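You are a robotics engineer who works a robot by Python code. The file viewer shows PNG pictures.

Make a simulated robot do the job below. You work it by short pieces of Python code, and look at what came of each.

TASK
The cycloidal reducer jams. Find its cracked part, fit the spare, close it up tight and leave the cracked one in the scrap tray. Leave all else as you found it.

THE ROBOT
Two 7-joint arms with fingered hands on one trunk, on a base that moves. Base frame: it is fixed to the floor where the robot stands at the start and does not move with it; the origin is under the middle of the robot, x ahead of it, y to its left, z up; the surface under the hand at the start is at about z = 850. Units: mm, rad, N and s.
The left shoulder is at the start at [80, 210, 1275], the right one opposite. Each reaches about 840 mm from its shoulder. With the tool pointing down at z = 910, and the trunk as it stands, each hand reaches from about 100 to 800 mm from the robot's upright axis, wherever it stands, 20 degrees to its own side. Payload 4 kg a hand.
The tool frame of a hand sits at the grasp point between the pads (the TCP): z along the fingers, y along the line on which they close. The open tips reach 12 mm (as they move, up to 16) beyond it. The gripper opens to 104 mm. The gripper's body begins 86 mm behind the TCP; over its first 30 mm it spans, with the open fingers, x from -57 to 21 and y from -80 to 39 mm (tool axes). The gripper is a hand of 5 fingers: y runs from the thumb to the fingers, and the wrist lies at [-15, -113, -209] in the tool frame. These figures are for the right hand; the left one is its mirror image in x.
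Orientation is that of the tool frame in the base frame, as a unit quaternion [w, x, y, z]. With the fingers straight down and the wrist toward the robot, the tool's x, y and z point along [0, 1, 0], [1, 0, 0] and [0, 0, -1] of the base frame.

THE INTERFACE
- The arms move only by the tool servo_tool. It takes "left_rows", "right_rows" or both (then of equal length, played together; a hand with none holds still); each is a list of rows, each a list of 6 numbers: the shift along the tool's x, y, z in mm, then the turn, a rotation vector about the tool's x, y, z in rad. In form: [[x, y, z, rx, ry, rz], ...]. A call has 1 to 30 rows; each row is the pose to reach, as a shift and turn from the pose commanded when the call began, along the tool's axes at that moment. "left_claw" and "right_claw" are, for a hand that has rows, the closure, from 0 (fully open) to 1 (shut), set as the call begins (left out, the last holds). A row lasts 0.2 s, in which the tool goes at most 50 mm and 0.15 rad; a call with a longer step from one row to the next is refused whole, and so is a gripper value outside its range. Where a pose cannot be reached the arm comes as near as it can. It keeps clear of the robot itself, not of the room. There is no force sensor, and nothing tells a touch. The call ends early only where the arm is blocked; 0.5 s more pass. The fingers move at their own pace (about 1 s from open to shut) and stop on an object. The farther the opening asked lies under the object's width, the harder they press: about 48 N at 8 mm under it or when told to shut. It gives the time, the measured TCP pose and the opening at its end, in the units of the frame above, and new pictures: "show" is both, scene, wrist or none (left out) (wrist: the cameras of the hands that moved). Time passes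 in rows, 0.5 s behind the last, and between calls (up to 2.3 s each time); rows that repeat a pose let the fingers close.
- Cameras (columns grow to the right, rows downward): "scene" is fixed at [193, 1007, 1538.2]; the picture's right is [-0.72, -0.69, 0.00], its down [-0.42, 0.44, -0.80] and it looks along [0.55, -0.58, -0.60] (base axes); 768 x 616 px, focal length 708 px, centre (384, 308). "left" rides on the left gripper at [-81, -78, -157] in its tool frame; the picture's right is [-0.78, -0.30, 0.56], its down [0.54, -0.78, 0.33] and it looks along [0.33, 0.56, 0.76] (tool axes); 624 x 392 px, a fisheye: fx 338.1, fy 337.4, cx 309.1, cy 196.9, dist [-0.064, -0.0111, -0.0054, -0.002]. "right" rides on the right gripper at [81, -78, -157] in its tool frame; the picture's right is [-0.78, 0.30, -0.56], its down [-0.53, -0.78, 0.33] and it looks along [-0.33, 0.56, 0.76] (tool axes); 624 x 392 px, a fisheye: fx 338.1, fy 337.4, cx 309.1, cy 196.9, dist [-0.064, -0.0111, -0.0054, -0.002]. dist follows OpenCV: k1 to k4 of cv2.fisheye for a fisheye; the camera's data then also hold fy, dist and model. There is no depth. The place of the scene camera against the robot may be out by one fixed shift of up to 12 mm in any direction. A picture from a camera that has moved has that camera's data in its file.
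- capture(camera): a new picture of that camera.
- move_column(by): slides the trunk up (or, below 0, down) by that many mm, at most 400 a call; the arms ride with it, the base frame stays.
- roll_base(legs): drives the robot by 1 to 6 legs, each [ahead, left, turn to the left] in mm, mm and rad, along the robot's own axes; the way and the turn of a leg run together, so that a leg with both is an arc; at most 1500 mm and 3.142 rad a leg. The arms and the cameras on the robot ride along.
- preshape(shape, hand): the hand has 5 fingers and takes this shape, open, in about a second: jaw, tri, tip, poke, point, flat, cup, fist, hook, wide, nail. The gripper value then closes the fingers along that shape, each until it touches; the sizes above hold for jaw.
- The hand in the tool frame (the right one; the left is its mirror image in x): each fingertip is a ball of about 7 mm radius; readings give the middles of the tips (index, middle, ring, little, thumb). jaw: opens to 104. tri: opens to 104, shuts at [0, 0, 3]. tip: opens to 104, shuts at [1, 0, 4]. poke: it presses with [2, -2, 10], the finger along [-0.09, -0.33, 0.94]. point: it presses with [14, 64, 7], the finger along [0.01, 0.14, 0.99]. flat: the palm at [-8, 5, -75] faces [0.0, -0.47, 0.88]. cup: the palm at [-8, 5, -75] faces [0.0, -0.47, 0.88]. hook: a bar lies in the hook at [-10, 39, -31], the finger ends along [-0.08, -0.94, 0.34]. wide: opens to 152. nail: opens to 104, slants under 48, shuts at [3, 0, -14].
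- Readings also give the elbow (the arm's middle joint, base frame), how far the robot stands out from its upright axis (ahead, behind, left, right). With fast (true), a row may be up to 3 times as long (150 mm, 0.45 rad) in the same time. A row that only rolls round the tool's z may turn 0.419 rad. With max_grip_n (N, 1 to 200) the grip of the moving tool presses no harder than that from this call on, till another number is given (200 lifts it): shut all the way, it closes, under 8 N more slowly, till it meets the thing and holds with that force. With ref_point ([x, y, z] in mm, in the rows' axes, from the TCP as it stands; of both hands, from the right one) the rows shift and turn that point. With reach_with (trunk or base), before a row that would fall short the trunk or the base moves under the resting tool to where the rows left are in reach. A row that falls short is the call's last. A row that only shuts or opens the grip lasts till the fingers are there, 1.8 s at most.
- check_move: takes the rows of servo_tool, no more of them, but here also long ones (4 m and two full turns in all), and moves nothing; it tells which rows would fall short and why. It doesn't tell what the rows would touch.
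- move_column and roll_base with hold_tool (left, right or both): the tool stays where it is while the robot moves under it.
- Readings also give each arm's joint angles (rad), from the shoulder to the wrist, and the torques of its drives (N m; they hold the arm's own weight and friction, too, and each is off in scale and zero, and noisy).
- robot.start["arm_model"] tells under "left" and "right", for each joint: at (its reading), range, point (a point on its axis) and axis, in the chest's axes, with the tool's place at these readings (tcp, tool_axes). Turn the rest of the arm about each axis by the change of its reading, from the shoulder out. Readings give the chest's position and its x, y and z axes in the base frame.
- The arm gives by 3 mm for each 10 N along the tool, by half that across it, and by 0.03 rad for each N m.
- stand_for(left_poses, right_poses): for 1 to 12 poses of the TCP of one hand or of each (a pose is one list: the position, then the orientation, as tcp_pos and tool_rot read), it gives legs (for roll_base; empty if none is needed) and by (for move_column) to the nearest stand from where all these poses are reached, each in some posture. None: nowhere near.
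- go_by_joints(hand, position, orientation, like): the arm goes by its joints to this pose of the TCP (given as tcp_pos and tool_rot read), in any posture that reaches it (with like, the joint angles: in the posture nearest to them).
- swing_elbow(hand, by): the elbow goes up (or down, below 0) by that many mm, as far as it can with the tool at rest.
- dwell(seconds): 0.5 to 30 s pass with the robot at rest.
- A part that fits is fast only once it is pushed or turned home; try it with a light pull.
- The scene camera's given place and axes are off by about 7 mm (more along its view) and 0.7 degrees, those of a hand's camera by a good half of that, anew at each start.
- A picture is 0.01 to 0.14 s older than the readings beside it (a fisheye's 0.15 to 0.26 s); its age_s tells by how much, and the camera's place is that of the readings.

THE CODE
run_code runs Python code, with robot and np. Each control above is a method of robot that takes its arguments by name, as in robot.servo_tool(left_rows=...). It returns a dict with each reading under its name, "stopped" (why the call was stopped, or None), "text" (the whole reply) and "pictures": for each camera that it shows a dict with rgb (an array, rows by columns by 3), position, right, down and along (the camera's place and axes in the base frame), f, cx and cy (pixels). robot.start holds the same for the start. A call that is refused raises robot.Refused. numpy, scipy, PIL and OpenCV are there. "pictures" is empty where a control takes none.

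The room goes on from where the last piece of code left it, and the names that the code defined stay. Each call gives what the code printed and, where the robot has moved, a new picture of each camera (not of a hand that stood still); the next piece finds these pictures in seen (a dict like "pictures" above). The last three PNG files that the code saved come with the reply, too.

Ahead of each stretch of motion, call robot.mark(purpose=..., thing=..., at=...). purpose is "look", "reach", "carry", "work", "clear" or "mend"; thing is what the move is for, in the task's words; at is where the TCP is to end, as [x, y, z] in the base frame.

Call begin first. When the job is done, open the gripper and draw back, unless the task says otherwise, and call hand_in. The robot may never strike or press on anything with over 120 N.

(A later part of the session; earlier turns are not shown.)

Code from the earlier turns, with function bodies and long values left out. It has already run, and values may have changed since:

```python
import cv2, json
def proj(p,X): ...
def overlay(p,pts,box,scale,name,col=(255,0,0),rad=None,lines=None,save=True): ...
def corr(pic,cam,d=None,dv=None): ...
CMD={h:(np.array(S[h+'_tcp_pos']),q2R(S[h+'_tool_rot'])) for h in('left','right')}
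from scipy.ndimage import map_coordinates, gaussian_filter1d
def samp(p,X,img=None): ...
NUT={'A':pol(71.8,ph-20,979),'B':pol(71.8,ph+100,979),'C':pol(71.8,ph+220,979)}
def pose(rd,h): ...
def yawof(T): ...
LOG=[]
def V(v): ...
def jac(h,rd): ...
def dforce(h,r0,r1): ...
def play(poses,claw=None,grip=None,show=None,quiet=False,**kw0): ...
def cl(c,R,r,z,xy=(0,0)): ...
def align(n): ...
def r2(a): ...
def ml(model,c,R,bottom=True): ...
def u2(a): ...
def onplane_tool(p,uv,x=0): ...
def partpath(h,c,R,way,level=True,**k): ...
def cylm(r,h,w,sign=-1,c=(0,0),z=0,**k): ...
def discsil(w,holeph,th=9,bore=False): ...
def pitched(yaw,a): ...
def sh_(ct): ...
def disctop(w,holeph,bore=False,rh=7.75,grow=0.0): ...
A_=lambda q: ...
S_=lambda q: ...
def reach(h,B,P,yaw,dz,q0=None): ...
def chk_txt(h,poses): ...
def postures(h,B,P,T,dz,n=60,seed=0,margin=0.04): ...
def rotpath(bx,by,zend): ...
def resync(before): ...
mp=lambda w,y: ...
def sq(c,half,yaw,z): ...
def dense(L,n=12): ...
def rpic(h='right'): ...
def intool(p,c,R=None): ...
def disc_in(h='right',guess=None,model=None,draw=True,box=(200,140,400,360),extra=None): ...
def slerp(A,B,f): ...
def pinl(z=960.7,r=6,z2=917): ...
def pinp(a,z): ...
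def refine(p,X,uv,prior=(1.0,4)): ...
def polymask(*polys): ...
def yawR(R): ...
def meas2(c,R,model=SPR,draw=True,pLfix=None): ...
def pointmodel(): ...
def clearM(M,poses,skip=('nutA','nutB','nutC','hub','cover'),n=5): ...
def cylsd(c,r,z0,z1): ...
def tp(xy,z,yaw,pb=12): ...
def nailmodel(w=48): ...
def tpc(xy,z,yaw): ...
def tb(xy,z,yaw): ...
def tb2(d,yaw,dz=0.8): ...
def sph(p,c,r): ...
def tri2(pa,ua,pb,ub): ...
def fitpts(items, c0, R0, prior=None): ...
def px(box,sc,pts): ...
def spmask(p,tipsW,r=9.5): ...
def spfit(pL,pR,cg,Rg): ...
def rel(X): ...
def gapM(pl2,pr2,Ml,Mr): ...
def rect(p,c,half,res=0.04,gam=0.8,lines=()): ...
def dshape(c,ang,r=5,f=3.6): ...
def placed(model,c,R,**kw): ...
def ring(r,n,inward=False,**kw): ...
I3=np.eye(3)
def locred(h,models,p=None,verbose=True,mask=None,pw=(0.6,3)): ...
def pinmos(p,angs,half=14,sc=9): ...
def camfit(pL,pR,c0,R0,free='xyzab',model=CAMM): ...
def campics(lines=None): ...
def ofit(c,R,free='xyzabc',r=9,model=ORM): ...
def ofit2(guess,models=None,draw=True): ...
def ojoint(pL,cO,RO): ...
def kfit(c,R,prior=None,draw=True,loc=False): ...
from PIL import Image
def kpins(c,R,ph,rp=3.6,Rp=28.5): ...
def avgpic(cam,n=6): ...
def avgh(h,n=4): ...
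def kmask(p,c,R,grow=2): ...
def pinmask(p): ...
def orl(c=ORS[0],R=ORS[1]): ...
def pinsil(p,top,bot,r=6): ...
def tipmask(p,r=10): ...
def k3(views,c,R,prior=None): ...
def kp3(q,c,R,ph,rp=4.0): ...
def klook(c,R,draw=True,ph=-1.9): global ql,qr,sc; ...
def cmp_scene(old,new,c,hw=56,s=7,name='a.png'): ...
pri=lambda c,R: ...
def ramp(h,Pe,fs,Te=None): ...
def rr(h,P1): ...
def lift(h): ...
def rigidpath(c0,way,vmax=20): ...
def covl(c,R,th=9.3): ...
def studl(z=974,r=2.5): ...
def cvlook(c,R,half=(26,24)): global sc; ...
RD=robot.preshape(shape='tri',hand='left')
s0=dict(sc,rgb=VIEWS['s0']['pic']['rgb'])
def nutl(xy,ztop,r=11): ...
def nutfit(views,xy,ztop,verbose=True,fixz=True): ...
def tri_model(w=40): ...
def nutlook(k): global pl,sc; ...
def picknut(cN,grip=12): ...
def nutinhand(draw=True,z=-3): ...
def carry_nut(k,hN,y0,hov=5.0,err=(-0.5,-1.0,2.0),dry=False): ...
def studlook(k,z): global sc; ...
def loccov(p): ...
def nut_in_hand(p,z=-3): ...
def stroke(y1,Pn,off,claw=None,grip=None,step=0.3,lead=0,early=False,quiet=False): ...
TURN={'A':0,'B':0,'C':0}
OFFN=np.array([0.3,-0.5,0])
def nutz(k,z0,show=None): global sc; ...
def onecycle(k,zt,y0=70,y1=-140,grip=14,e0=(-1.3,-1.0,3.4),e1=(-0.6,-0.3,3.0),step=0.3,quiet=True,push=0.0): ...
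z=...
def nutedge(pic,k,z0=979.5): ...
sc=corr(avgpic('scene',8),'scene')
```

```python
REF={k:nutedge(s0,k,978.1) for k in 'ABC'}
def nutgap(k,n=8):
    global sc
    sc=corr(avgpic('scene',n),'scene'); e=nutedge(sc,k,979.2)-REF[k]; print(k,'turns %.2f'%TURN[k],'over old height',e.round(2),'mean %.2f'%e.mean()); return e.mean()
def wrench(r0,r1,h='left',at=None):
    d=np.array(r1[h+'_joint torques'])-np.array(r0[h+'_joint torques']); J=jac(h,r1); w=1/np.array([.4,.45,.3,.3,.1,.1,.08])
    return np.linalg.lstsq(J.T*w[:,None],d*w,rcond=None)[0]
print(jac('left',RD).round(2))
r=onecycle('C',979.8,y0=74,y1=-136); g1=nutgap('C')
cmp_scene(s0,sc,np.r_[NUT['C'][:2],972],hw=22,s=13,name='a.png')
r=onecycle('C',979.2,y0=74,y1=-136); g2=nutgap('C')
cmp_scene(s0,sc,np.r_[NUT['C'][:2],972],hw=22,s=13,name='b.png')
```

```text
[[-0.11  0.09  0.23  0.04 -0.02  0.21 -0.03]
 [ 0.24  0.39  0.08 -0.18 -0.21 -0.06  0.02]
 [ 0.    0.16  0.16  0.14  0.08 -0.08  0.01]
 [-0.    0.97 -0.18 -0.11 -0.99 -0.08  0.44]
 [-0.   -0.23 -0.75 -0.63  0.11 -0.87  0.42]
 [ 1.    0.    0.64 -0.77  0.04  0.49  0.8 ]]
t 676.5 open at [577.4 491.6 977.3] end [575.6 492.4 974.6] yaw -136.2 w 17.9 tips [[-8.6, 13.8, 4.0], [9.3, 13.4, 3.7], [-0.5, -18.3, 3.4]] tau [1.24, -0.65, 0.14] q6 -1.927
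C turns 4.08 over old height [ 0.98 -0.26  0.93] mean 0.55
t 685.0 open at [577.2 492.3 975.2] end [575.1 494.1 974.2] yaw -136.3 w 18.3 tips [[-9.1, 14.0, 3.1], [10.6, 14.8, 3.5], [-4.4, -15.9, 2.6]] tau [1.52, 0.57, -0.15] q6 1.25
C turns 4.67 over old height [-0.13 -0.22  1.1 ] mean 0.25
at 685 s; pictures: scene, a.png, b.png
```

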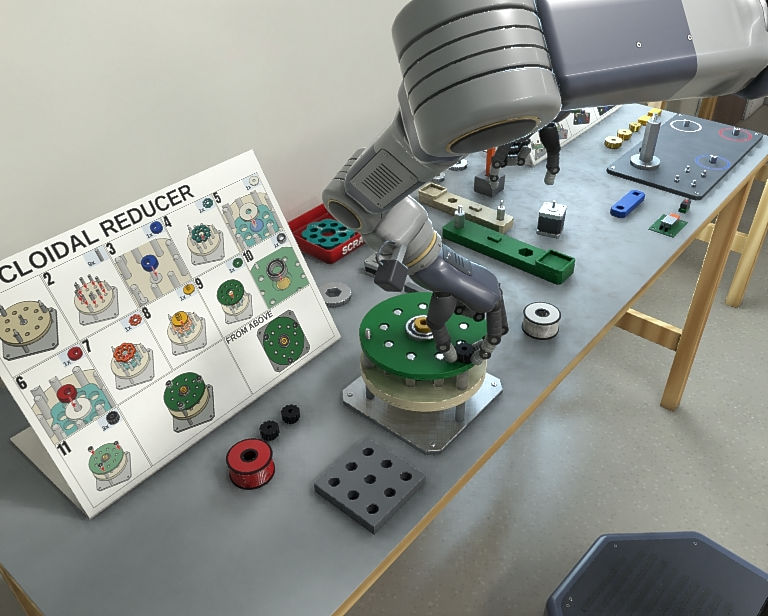

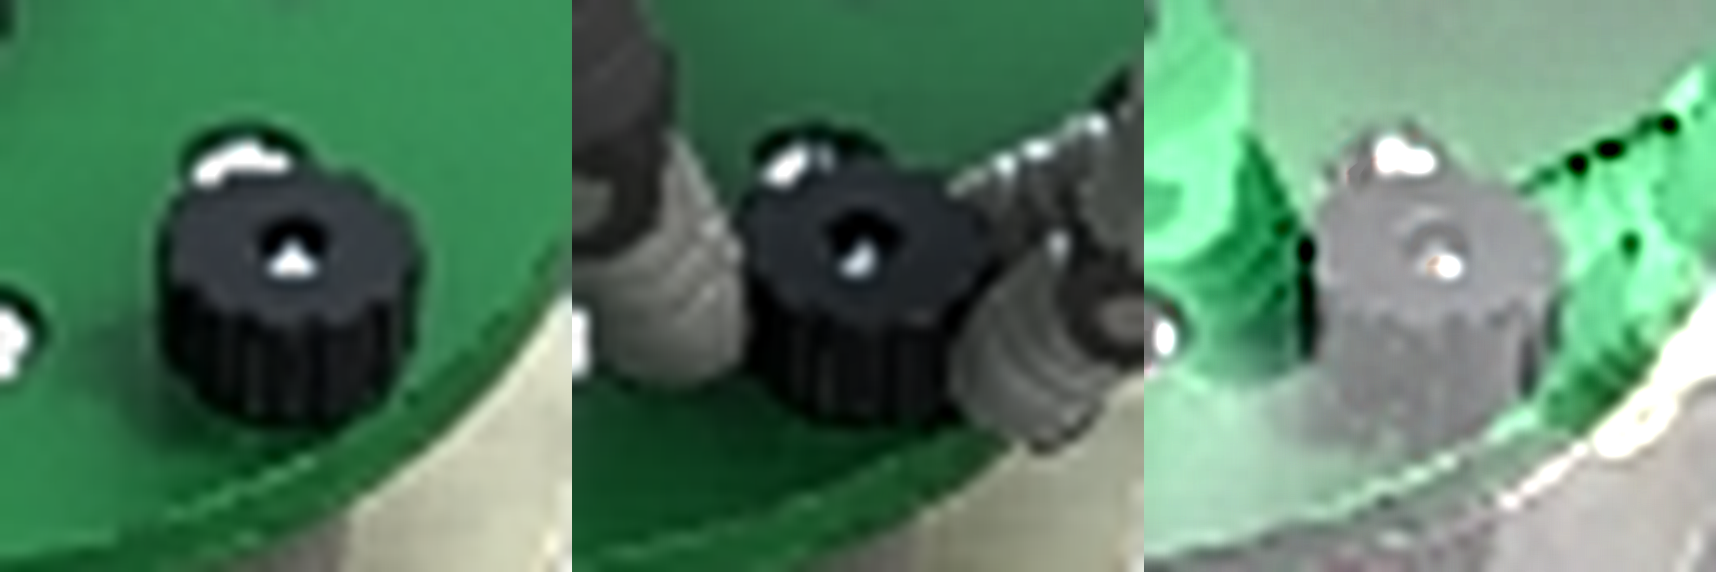

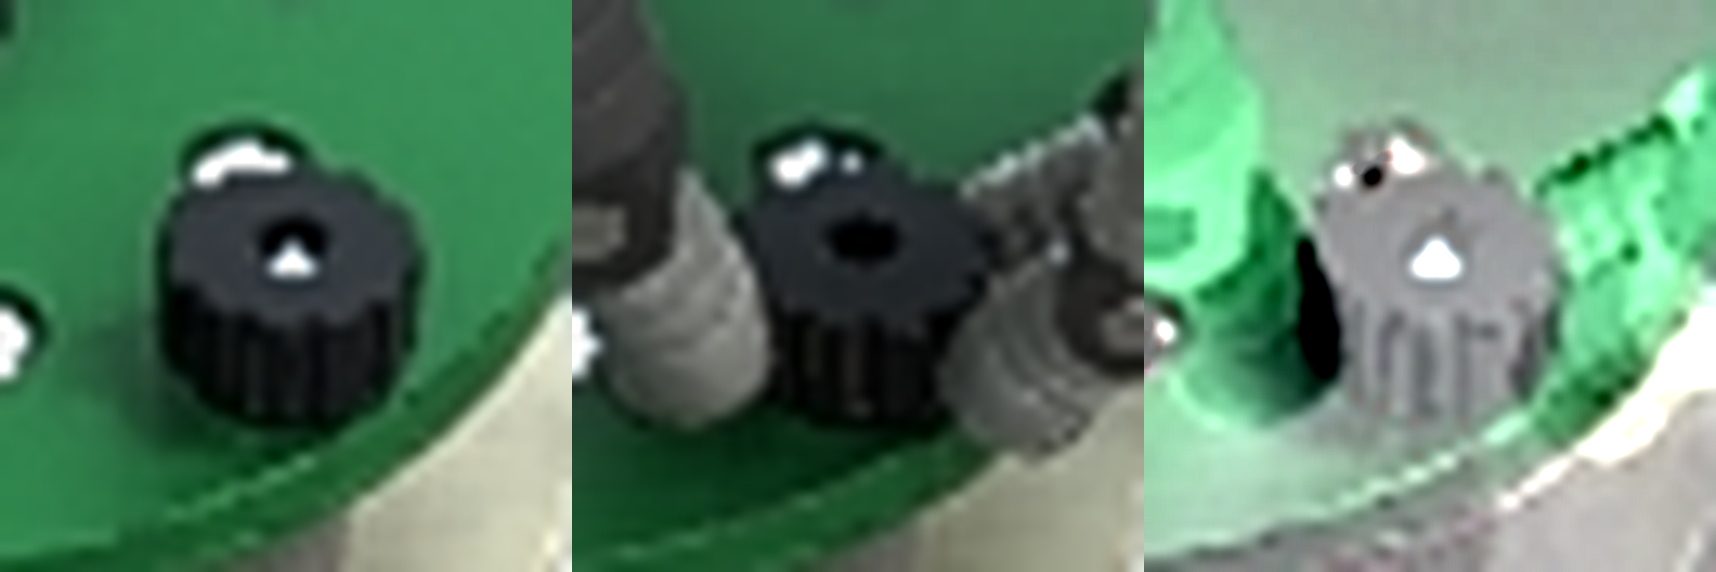

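```python
def unwrap(p,c,R,r0=8,r1=14):
    a=np.radians(np.arange(0,360,1.)); rs=np.arange(r0,r1,0.1)
    X=c+(np.stack([np.outer(rs,np.cos(a)),np.outer(rs,np.sin(a)),0*np.outer(rs,a)],-1).reshape(-1,3))@R.T
    return samp(p,X,p['rgb'].astype(float).mean(2)).reshape(len(rs),-1)
def side(p,c,R,r=11.0):
    a=np.radians(np.arange(0,360,1.)); zs=np.arange(0,-13,-0.2)
    X=c+(np.stack([np.outer(0*zs+r,np.cos(a)),np.outer(0*zs+r,np.sin(a)),np.outer(zs,0*a+1)],-1).reshape(-1,3))@R.T
    return samp(p,X,p['rgb'].astype(float).mean(2)).reshape(len(zs),-1)
pl=avgh('left',8); q=loccov(pl); cT=np.r_[NUT['C'][:2],978.1]
overlay(q,None,(265,215,355,305),9,'b.png',lines=[cl(cT,I3,11.3,0),cl(cT,I3,3,0)])
ims=[]
for p in(q,sc,s0):
    ims+= [unwrap(p,cT,I3),side(p,cT,I3)]
im=np.vstack(ims); im=(255*np.clip(im/110,0,1)**0.7).astype(np.uint8)
Image.fromarray(cv2.resize(im,None,fx=4,fy=3,interpolation=cv2.INTER_CUBIC)).save('a.png')
```

```text
cover fit: tcp [576.75 493.46 974.44] shift [ 1.65 -0.64  0.24] rot [ 0.4  3.4 13.1]
at 685 s; pictures: b.png, a.png
```

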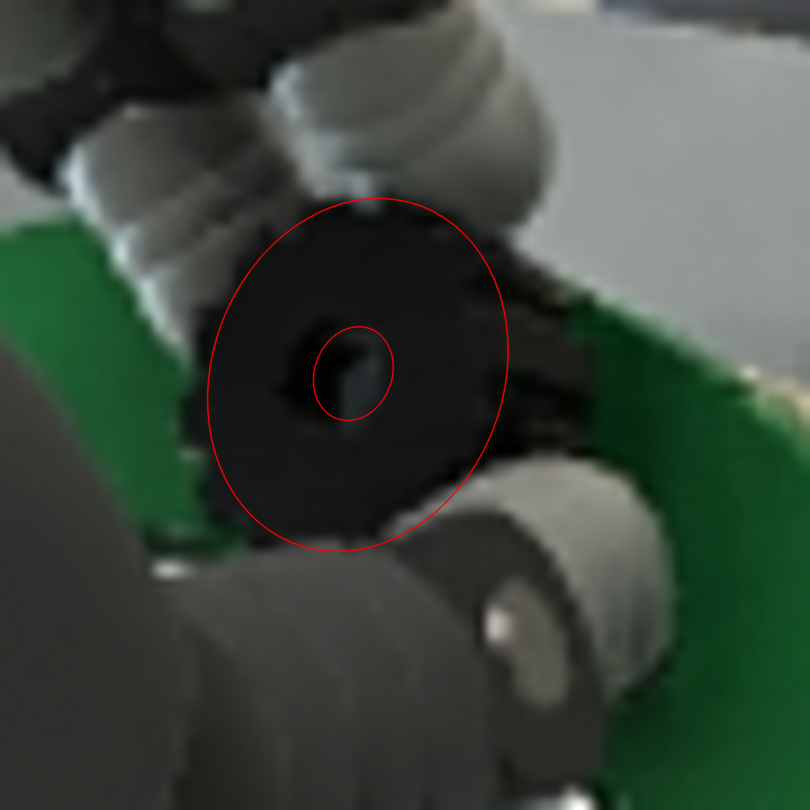

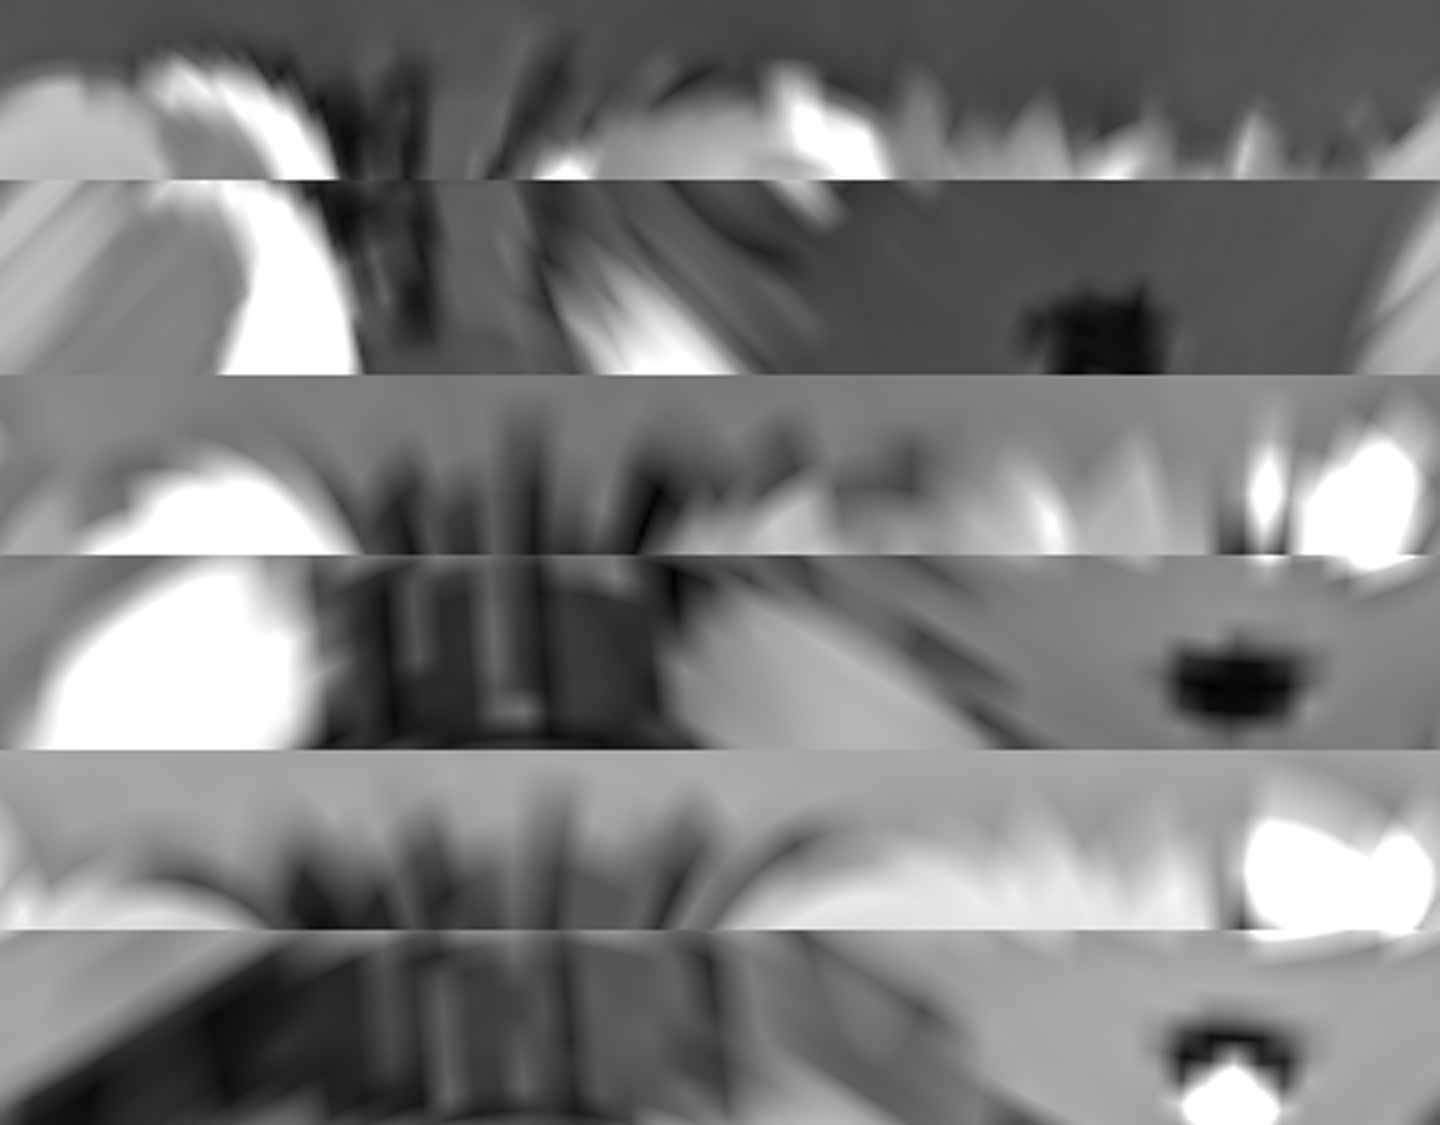

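```python
def phase(p,k,arc=None,zt=978.1):
    c=np.r_[NUT[k][:2],zt]; o=np.array(p['position'])[:2]-c[:2]; a0=np.degrees(np.arctan2(o[1],o[0]))
    U=unwrap(p,c,I3,9.0,10.8).mean(0); U=U-gaussian_filter1d(U,12,mode='wrap'); a=np.arange(360.)
    lo,hi=arc or(-45,45); d=(a-a0+180)%360-180; w=np.clip(np.minimum(d-lo,hi-d)/15,0,1)
    z=-(U*w*np.exp(12j*np.radians(a))).sum()/w.sum(); return round(np.degrees(np.angle(z))/12%30,1),round(abs(z),2)
print('start',phase(s0,'C'),'now',phase(sc,'C'))
scb=sc
S=NUT['C'][:2]
stroke(-61,np.r_[S,975.1]-(-1.0,0,1.8),OFFN,claw=0.63,step=0.3,lead=2); rA=dict(RD)
r=stroke(-136,np.r_[S,975.0]-(-1.0,0,1.8),OFFN,claw=1.0,grip=25,step=0.17,lead=4)
nutgap('C'); print('now',phase(sc,'C')); print('wrench',wrench(rA,RD).round(2))
cmp_scene(scb,sc,np.r_[NUT['C'][:2],972],hw=22,s=13,name='a.png')
```

```text
start (np.float64(17.2), np.float64(3.24)) now (np.float64(11.7), np.float64(2.08))
NOTE ['t: 687.1', 'left_tcp_pos: [575.9, 490.9, 975.3]', 'left_tool_rot: [0.001, 0.968, 0.252, -0.003]', 'left_width: 38.8', 'left_shape: tri', 'left_fingertips: [[-9.3, 25.8, 4.8], [9.5, 25.6, 3.4], [24.3, -7.2, -55.8], [36.7, -8.2, -62.5], [0.4, -27.9, 3.3]]', 'left_joint angles: [1.511, 1.592, -2.388, 1.765, -0.698, 0.497, 1.515]', 'left_joint torques: [0.22, 14.52, 2.85, 1.49, 0.65, 0.21, -0.02]', 'left_elbow: [336.8, 681.8, 1399.9]', 'right_tcp_pos: [748.9, 136.6, 1006.1]', 'right_tool_rot: [-0.001, 0.345, 0.939, 0.002]', 'right_width: 74.1', 'right_shape: tip', 'right_fingertips: [[0.2, 43.9, 4.1], [-8.8, -3.8, -46.7], [-25.9, -7.3, -56.0], [-36.8, -8.0, -62.6], [-0.2, -44.9, 3.2]]', 'right_joint angles: [0.433, 1.625, -2.262, 1.588, 1.073, -0.284, 0.742]', 'right_joint torques: [0.03, 11.5, 3.47, -1.01, -0.01, 0.51, -0.01]', 'right_elbow: [602.4, -178.2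, 1409.5]', 'trunk travel left (down, up): [-755.0, 85.0]', 'robot x, y, heading: [258.1, 171.5, 0.005]', 'stands out: [555.0, 270.0, 568.0, 424.0]', 'chest position: [260.0, 169.3, 1378.6]', 'chest axes: [[1.0, 0.0049, -0.0021], [-0.0049, 1.0, -0.0008], [0.0021, 0.0008, 1.0]]']
t687.1 left tcp[575.9 490.9 975.3] yaw-60.8 err[-1.71 -0.64  2.  ] rot(mrad)[-3.  5.  3.] w38.8 elbow[ 337.  682. 1400.] stopped:None
[[-9.3, 25.8, 4.8], [9.5, 25.6, 3.4], [24.3, -7.2, -55.8], [36.7, -8.2, -62.5], [0.4, -27.9, 3.3]] q [1.511, 1.592, -2.388, 1.765, -0.698, 0.497, 1.515] tau [0.22, 14.52, 2.85, 1.49, 0.65, 0.21, -0.02]
NOTE ['t: 690.1', 'left_tcp_pos: [571.2, 493.6, 975.6]', 'left_tool_rot: [0.0, 0.92, -0.392, -0.003]', 'left_width: 12.6', 'left_shape: tri', 'left_fingertips: [[-7.9, 7.6, 1.6], [8.1, 12.9, 4.1], [24.3, -4.5, -64.9], [37.4, -5.4, -70.8], [-5.9, -15.4, 2.5]]', 'left_joint angles: [1.098, 1.539, -2.285, 1.459, -0.915, 1.25, 0.805]', 'left_joint torques: [-2.44, 16.03, 5.15, 1.11, 2.09, -0.68, -0.57]', 'left_elbow: [454.3, 653.5, 1380.6]', 'right_tcp_pos: [747.8, 137.2, 1006.8]', 'right_tool_rot: [-0.001, 0.344, 0.939, 0.002]', 'right_width: 74.1', 'right_shape: tip', 'right_fingertips: [[0.2, 43.9, 4.1], [-8.8, -3.8, -46.7], [-25.9, -7.3, -56.0], [-36.8, -8.0, -62.6], [-0.2, -44.9, 3.2]]', 'right_joint angles: [0.435, 1.625, -2.262, 1.59, 1.072, -0.284, 0.742]', 'right_joint torques: [0.66, 12.06, 3.48, -0.87, 0.0, 0.55, -0.1]', 'right_elbow: [602.4, -178.2, 1409.5]', 'trunk travel left (down, up): [-755.0, 85.0]', 'robot x, y, heading: [257.9, 171.6, 0.005]', 'stands out: [554.0, 270.0, 553.0, 422.0]', 'chest position: [257.8, 171.4, 1379.8]', 'chest axes: [[1.0, 0.0057, -0.0011], [-0.0057, 1.0, -0.0021], [0.0011, 0.0021, 1.0]]']
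t690.1 left tcp[571.2 493.6 975.6] yaw-136.2 err[-5.86  1.61  2.4 ] rot(mrad)[ 2.  6. -3.] w12.6 elbow[ 454.  654. 1381.] stopped:None
[[-7.9, 7.6, 1.6], [8.1, 12.9, 4.1], [24.3, -4.5, -64.9], [37.4, -5.4, -70.8], [-5.9, -15.4, 2.5]] q [1.098, 1.539, -2.285, 1.459, -0.915, 1.25, 0.805] tau [-2.44, 16.03, 5.15, 1.11, 2.09, -0.68, -0.57]
C turns 4.67 over old height [-0.06  0.26  0.88] mean 0.36
now (np.float64(25.0), np.float64(3.59))
wrench [ 8.91 -1.78  1.62 -1.08  0.99 -0.16]
at 690 s; pictures: scene, left, a.png
```

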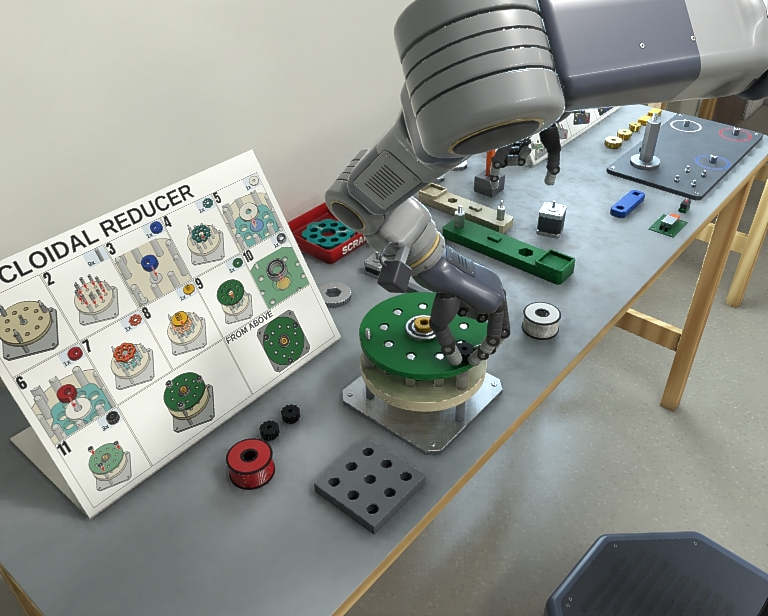

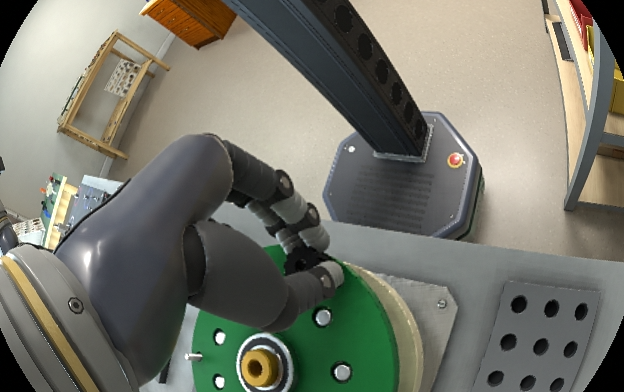

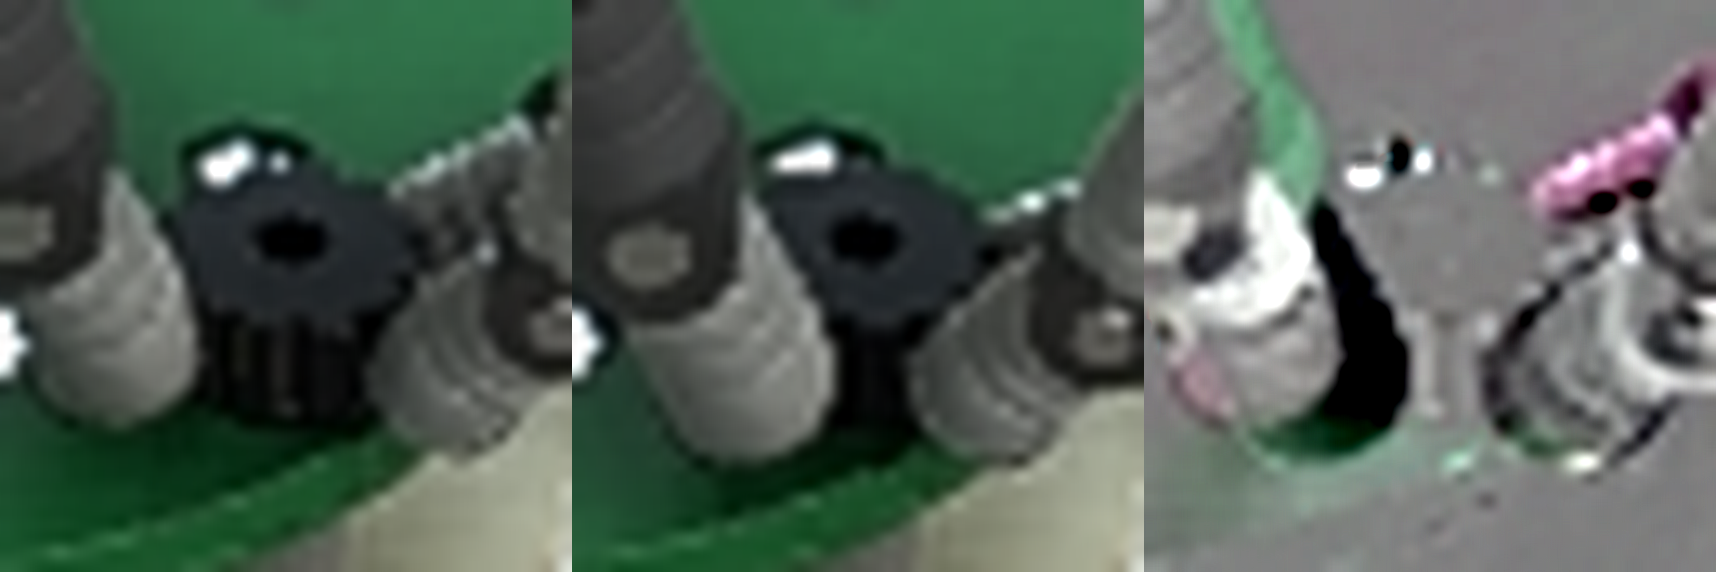

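```python
def unw_show(ps,k,name='a.png'):
    cT=np.r_[NUT[k][:2],978.1]; ims=[]
    for p in ps: ims+=[unwrap(p,cT,I3),side(p,cT,I3)]
    im=np.vstack(ims); im=(255*np.clip(im/110,0,1)**0.7).astype(np.uint8); im=cv2.resize(im,None,fx=4,fy=2.5,interpolation=cv2.INTER_CUBIC)
    for a in range(0,360,30): cv2.line(im,(a*4,0),(a*4,12),255,1); cv2.putText(im,str(a),(a*4+2,24),0,0.45,255,1)
    Image.fromarray(im).save(name)
sc=corr(avgpic('scene',12),'scene'); unw_show([scb,sc],'C')
pl=avgh('left',8); overlay(pl,None,(265,215,355,305),9,'b.png'); im=np.array(Image.open('b.png')); Image.fromarray((255*(im/255.)**0.5).astype(np.uint8)).save('b.png')
print(phase(scb,'C',(140,180)),phase(sc,'C',(140,180)))
# torque about the stud, against the open hand at the same yaw during removal
rB=LOG[55][2]; print(rB['left_joint angles'],rB['left_joint torques']); w=wrench(rB,RD); print('wrench',w.round(2))
```

```text
(np.float64(28.3), np.float64(1.46)) (np.float64(13.0), np.float64(0.6))
[1.093, 1.548, -2.285, 1.482, -0.935, 1.257, 0.768] [0.14, 17.79, 2.36, 1.09, 0.92, 0.56, 0.11]
wrench [ 9.69 -4.18 -3.91 -0.9   1.21 -0.43]
at 690 s; pictures: a.png, b.png
```

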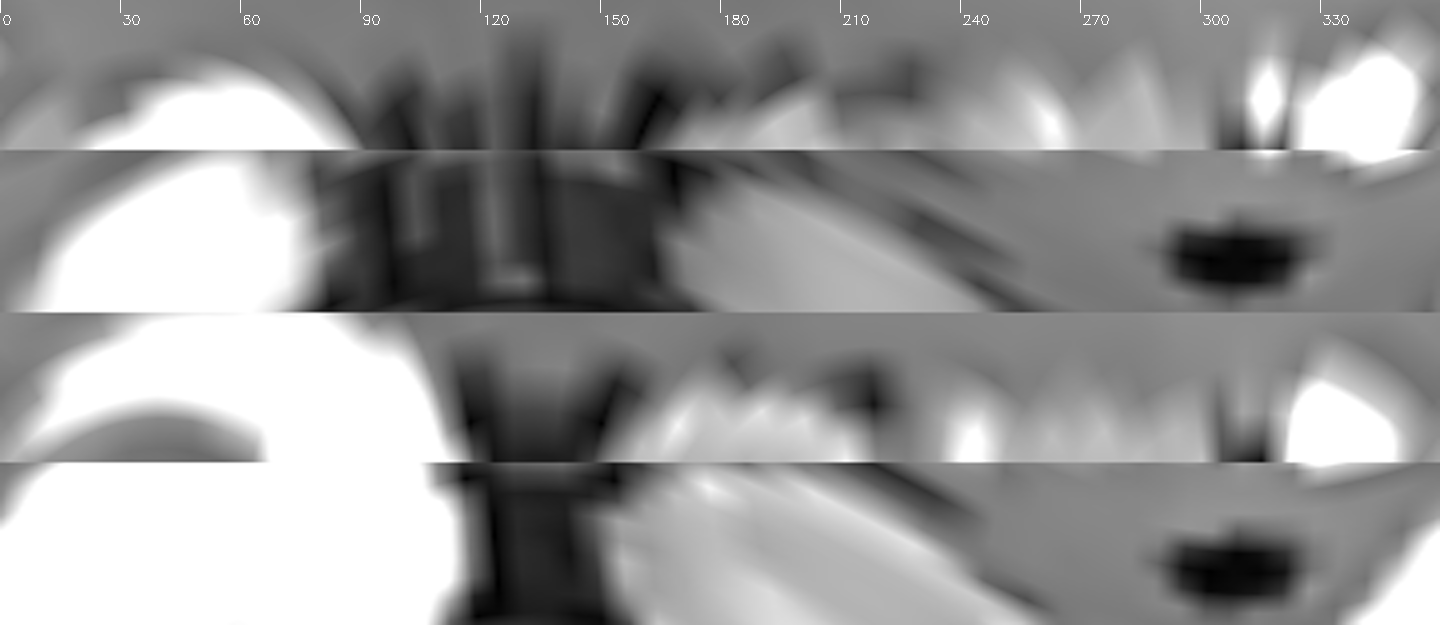

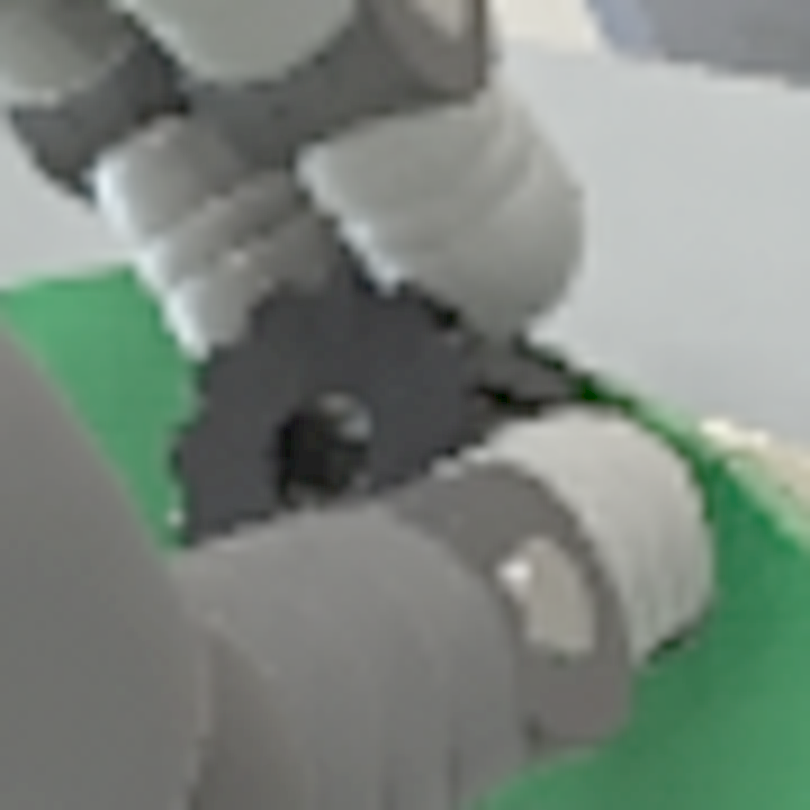

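```python
S=robot.start
def holez(pic,k,z0=978.3):
    u,v=proj(pic,np.r_[NUT[k][:2],z0])[0]-0.5; im=pic['rgb'].astype(float).sum(2); yy,xx=np.mgrid[0:616,0:768]
    for it in range(4):
        d=np.hypot((xx-u)/1.0,(yy-v)/0.65); w=np.clip(np.median(im[(d>4)&(d<6)])*0.8-im,0,None)*(d<4); u,v=(w*xx).sum()/w.sum(),(w*yy).sum()/w.sum()
    return np.round([u,v],2)
print(holez(scb,'C'),holez(sc,'C')); sc1=sc
stroke(-76,np.r_[NUT['C'][:2],975.1]-(-1.3,0,1.8),OFFN,claw=0.63,step=0.3,lead=3); rA=dict(RD)
sc2=corr(avgpic('scene',12),'scene'); pl=avgh('left',8); qA=loccov(pl)
print(holez(sc2,'C'),phase(sc2,'C'))
unw_show([scb,sc2,qA],'C')
im=overlay(qA,None,(265,215,355,305),9,'x',save=False); u,v=proj(sc2,np.r_[NUT['C'][:2],972])[0].astype(int); im2=overlay(sc2,None,(u-27,v-27,u+27,v+27),15,'x',save=False)
Image.fromarray((255*(np.hstack([im,im2])/255.)**0.55).astype(np.uint8)).save('b.png')
```

```text
[463.97 348.03] [464.05 348.03]
t692.2 left tcp[576.6 491.9 976.7] yaw-76.0 err[-1.16  0.33  3.4 ] rot(mrad)[1. 6. 0.] w37.7 elbow[ 356.  683. 1392.] stopped:None
[[-9.4, 25.1, 4.5], [9.2, 26.7, 4.4], [24.6, -6.6, -54.6], [35.8, -8.1, -62.2], [-0.4, -28.0, 2.3]] q [1.449, 1.569, -2.339, 1.677, -0.73, 0.702, 1.37] tau [-0.13, 14.89, 2.97, 1.42, 0.73, 0.3, -0.03]
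cover fit: tcp [576.17 489.65 975.  ] shift [-0.43 -2.25 -1.7 ] rot [-0.7 -4.2 -0.6]
[464.44 348.09] (np.float64(11.9), np.float64(2.07))
at 692 s; pictures: scene, left, a.png, b.png
```

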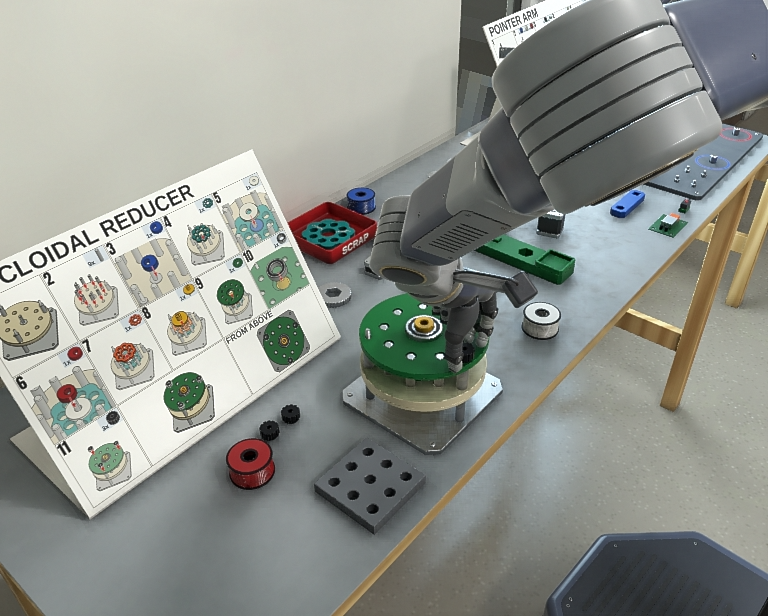

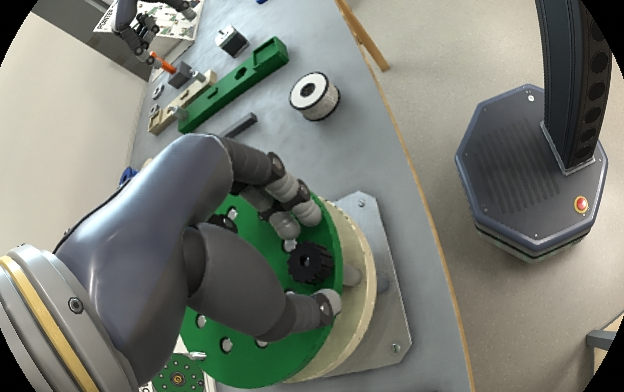

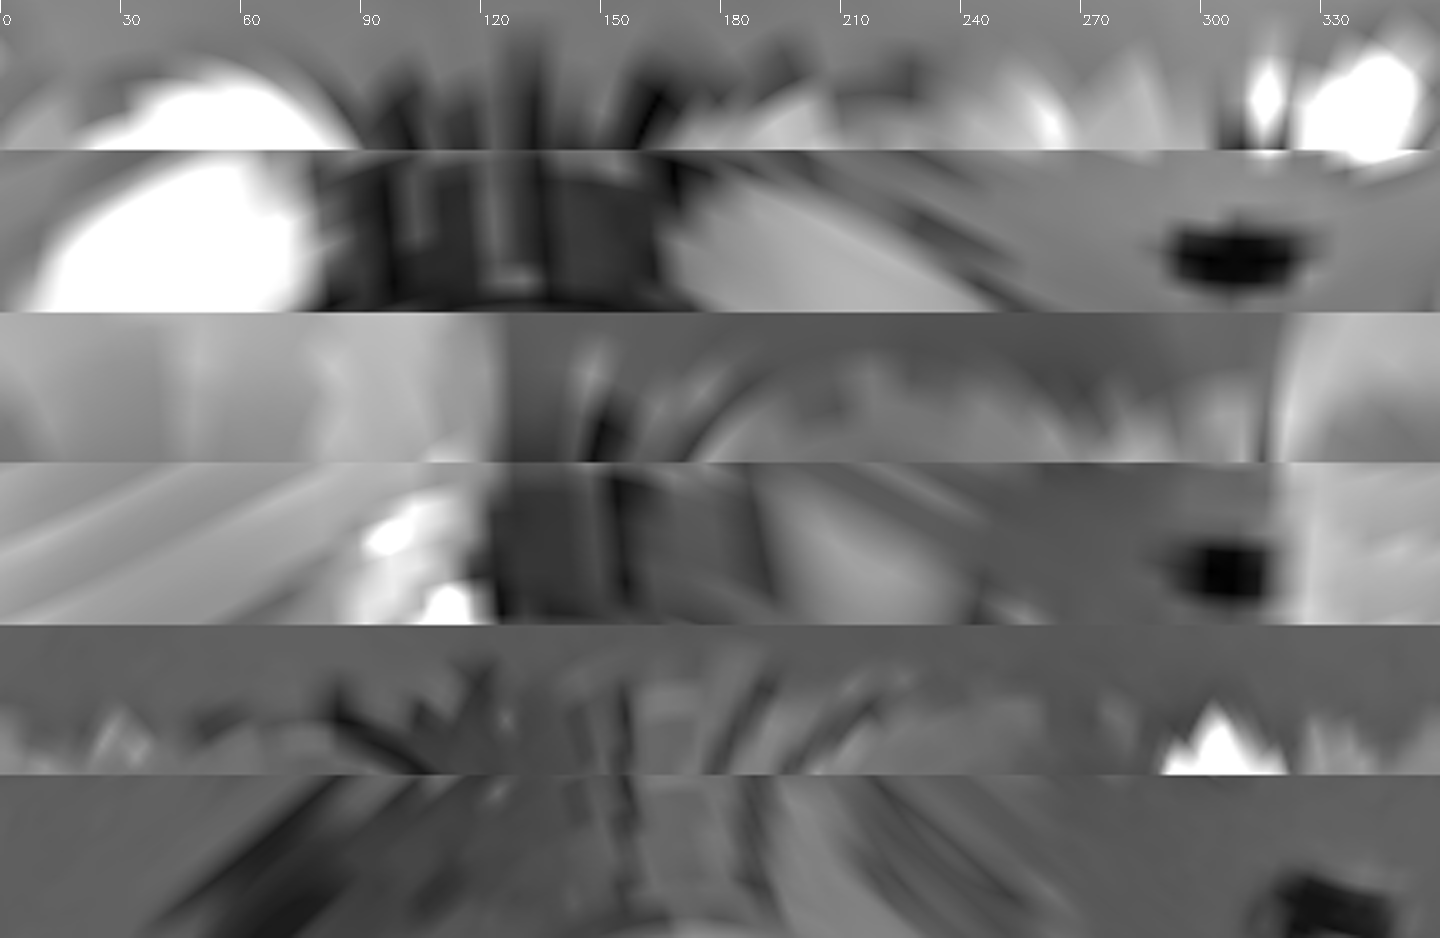

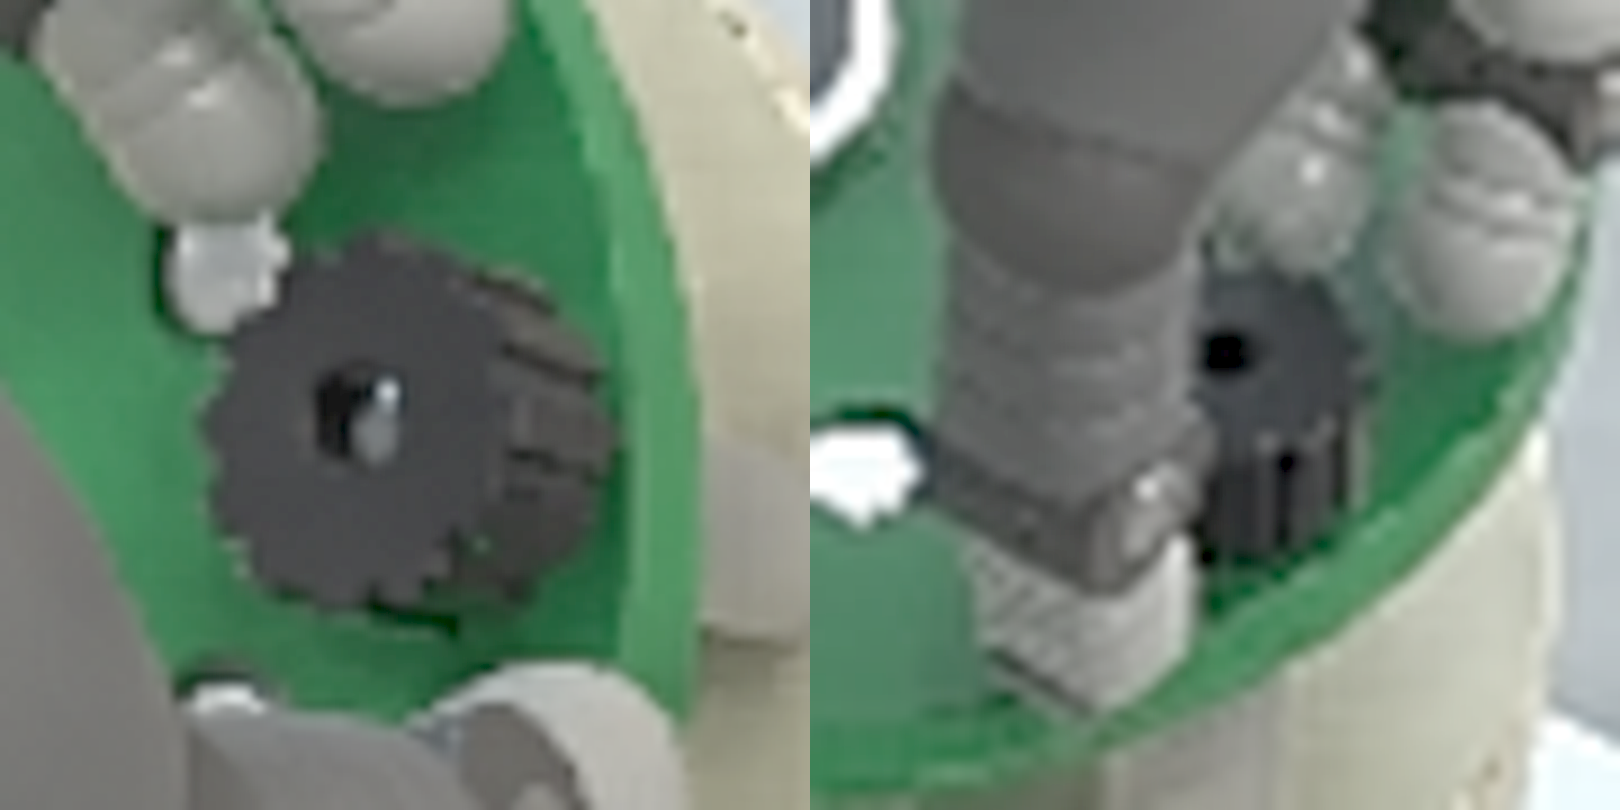

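```python
r=stroke(-126,np.r_[NUT['C'][:2],975.0]-(-1.3,0,2.6),OFFN,claw=1.0,grip=25,step=0.15,lead=4)
print('wrench',wrench(rA,RD).round(2))
sc3=corr(avgpic('scene',8),'scene'); print(holez(sc3,'C'))
P,T=CMD['left']
robot.mark(purpose='clear',thing='nut',at=list(P+[0,0,26]))
r=play({'left':[(P,T),(P+[0,0,0.3],T),(P+[0,0,1],T),(P+[0,0,9],T),(P+[0,0,21],T),(P+[0,0,27],T)]},claw=0.63)
sc4=corr(avgpic('scene',12),'scene'); pl=avgh('left',8); qB=loccov(pl)
print(holez(sc4,'C'),phase(sc4,'C'))
unw_show([sc2,sc4,qA,qB],'C')
cmp_scene(s0,sc4,np.r_[NUT['C'][:2],972],hw=22,s=13,name='b.png')
```

```text
t694.8 left tcp[576.4 490.8 974.1] yaw-125.7 err[-0.99 -1.1   1.7 ] rot(mrad)[-0.  6.  4.] w12.8 elbow[ 442.  660. 1384.] stopped:None
[[-10.4, 10.5, 4.5], [9.9, 9.6, 3.0], [24.1, -6.4, -65.3], [37.0, -5.9, -70.4], [-7.6, -18.6, 1.6]] q [1.15, 1.539, -2.286, 1.47, -0.857, 1.18, 0.892] tau [0.06, 18.4, 2.81, 1.13, 0.59, 0.42, -0.2]
wrench [-2.41  2.64  6.35  0.1  -0.92  0.13]
[464.12 348.14]
t697.2 left tcp[ 575.3  490.8 1001.9] yaw-126.0 err[-2.09 -1.1   2.5 ] rot(mrad)[-1.  4. -0.] w36.7 elbow[ 435.  662. 1396.] stopped:None
cover fit: tcp [ 576.44  490.27 1000.31] shift [ 1.14 -0.53 -1.59] rot [0.8 0.1 3.2]
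[464.06 347.95] (np.float64(28.4), np.float64(2.87))
at 697 s; pictures: scene, left, a.png, b.png
```

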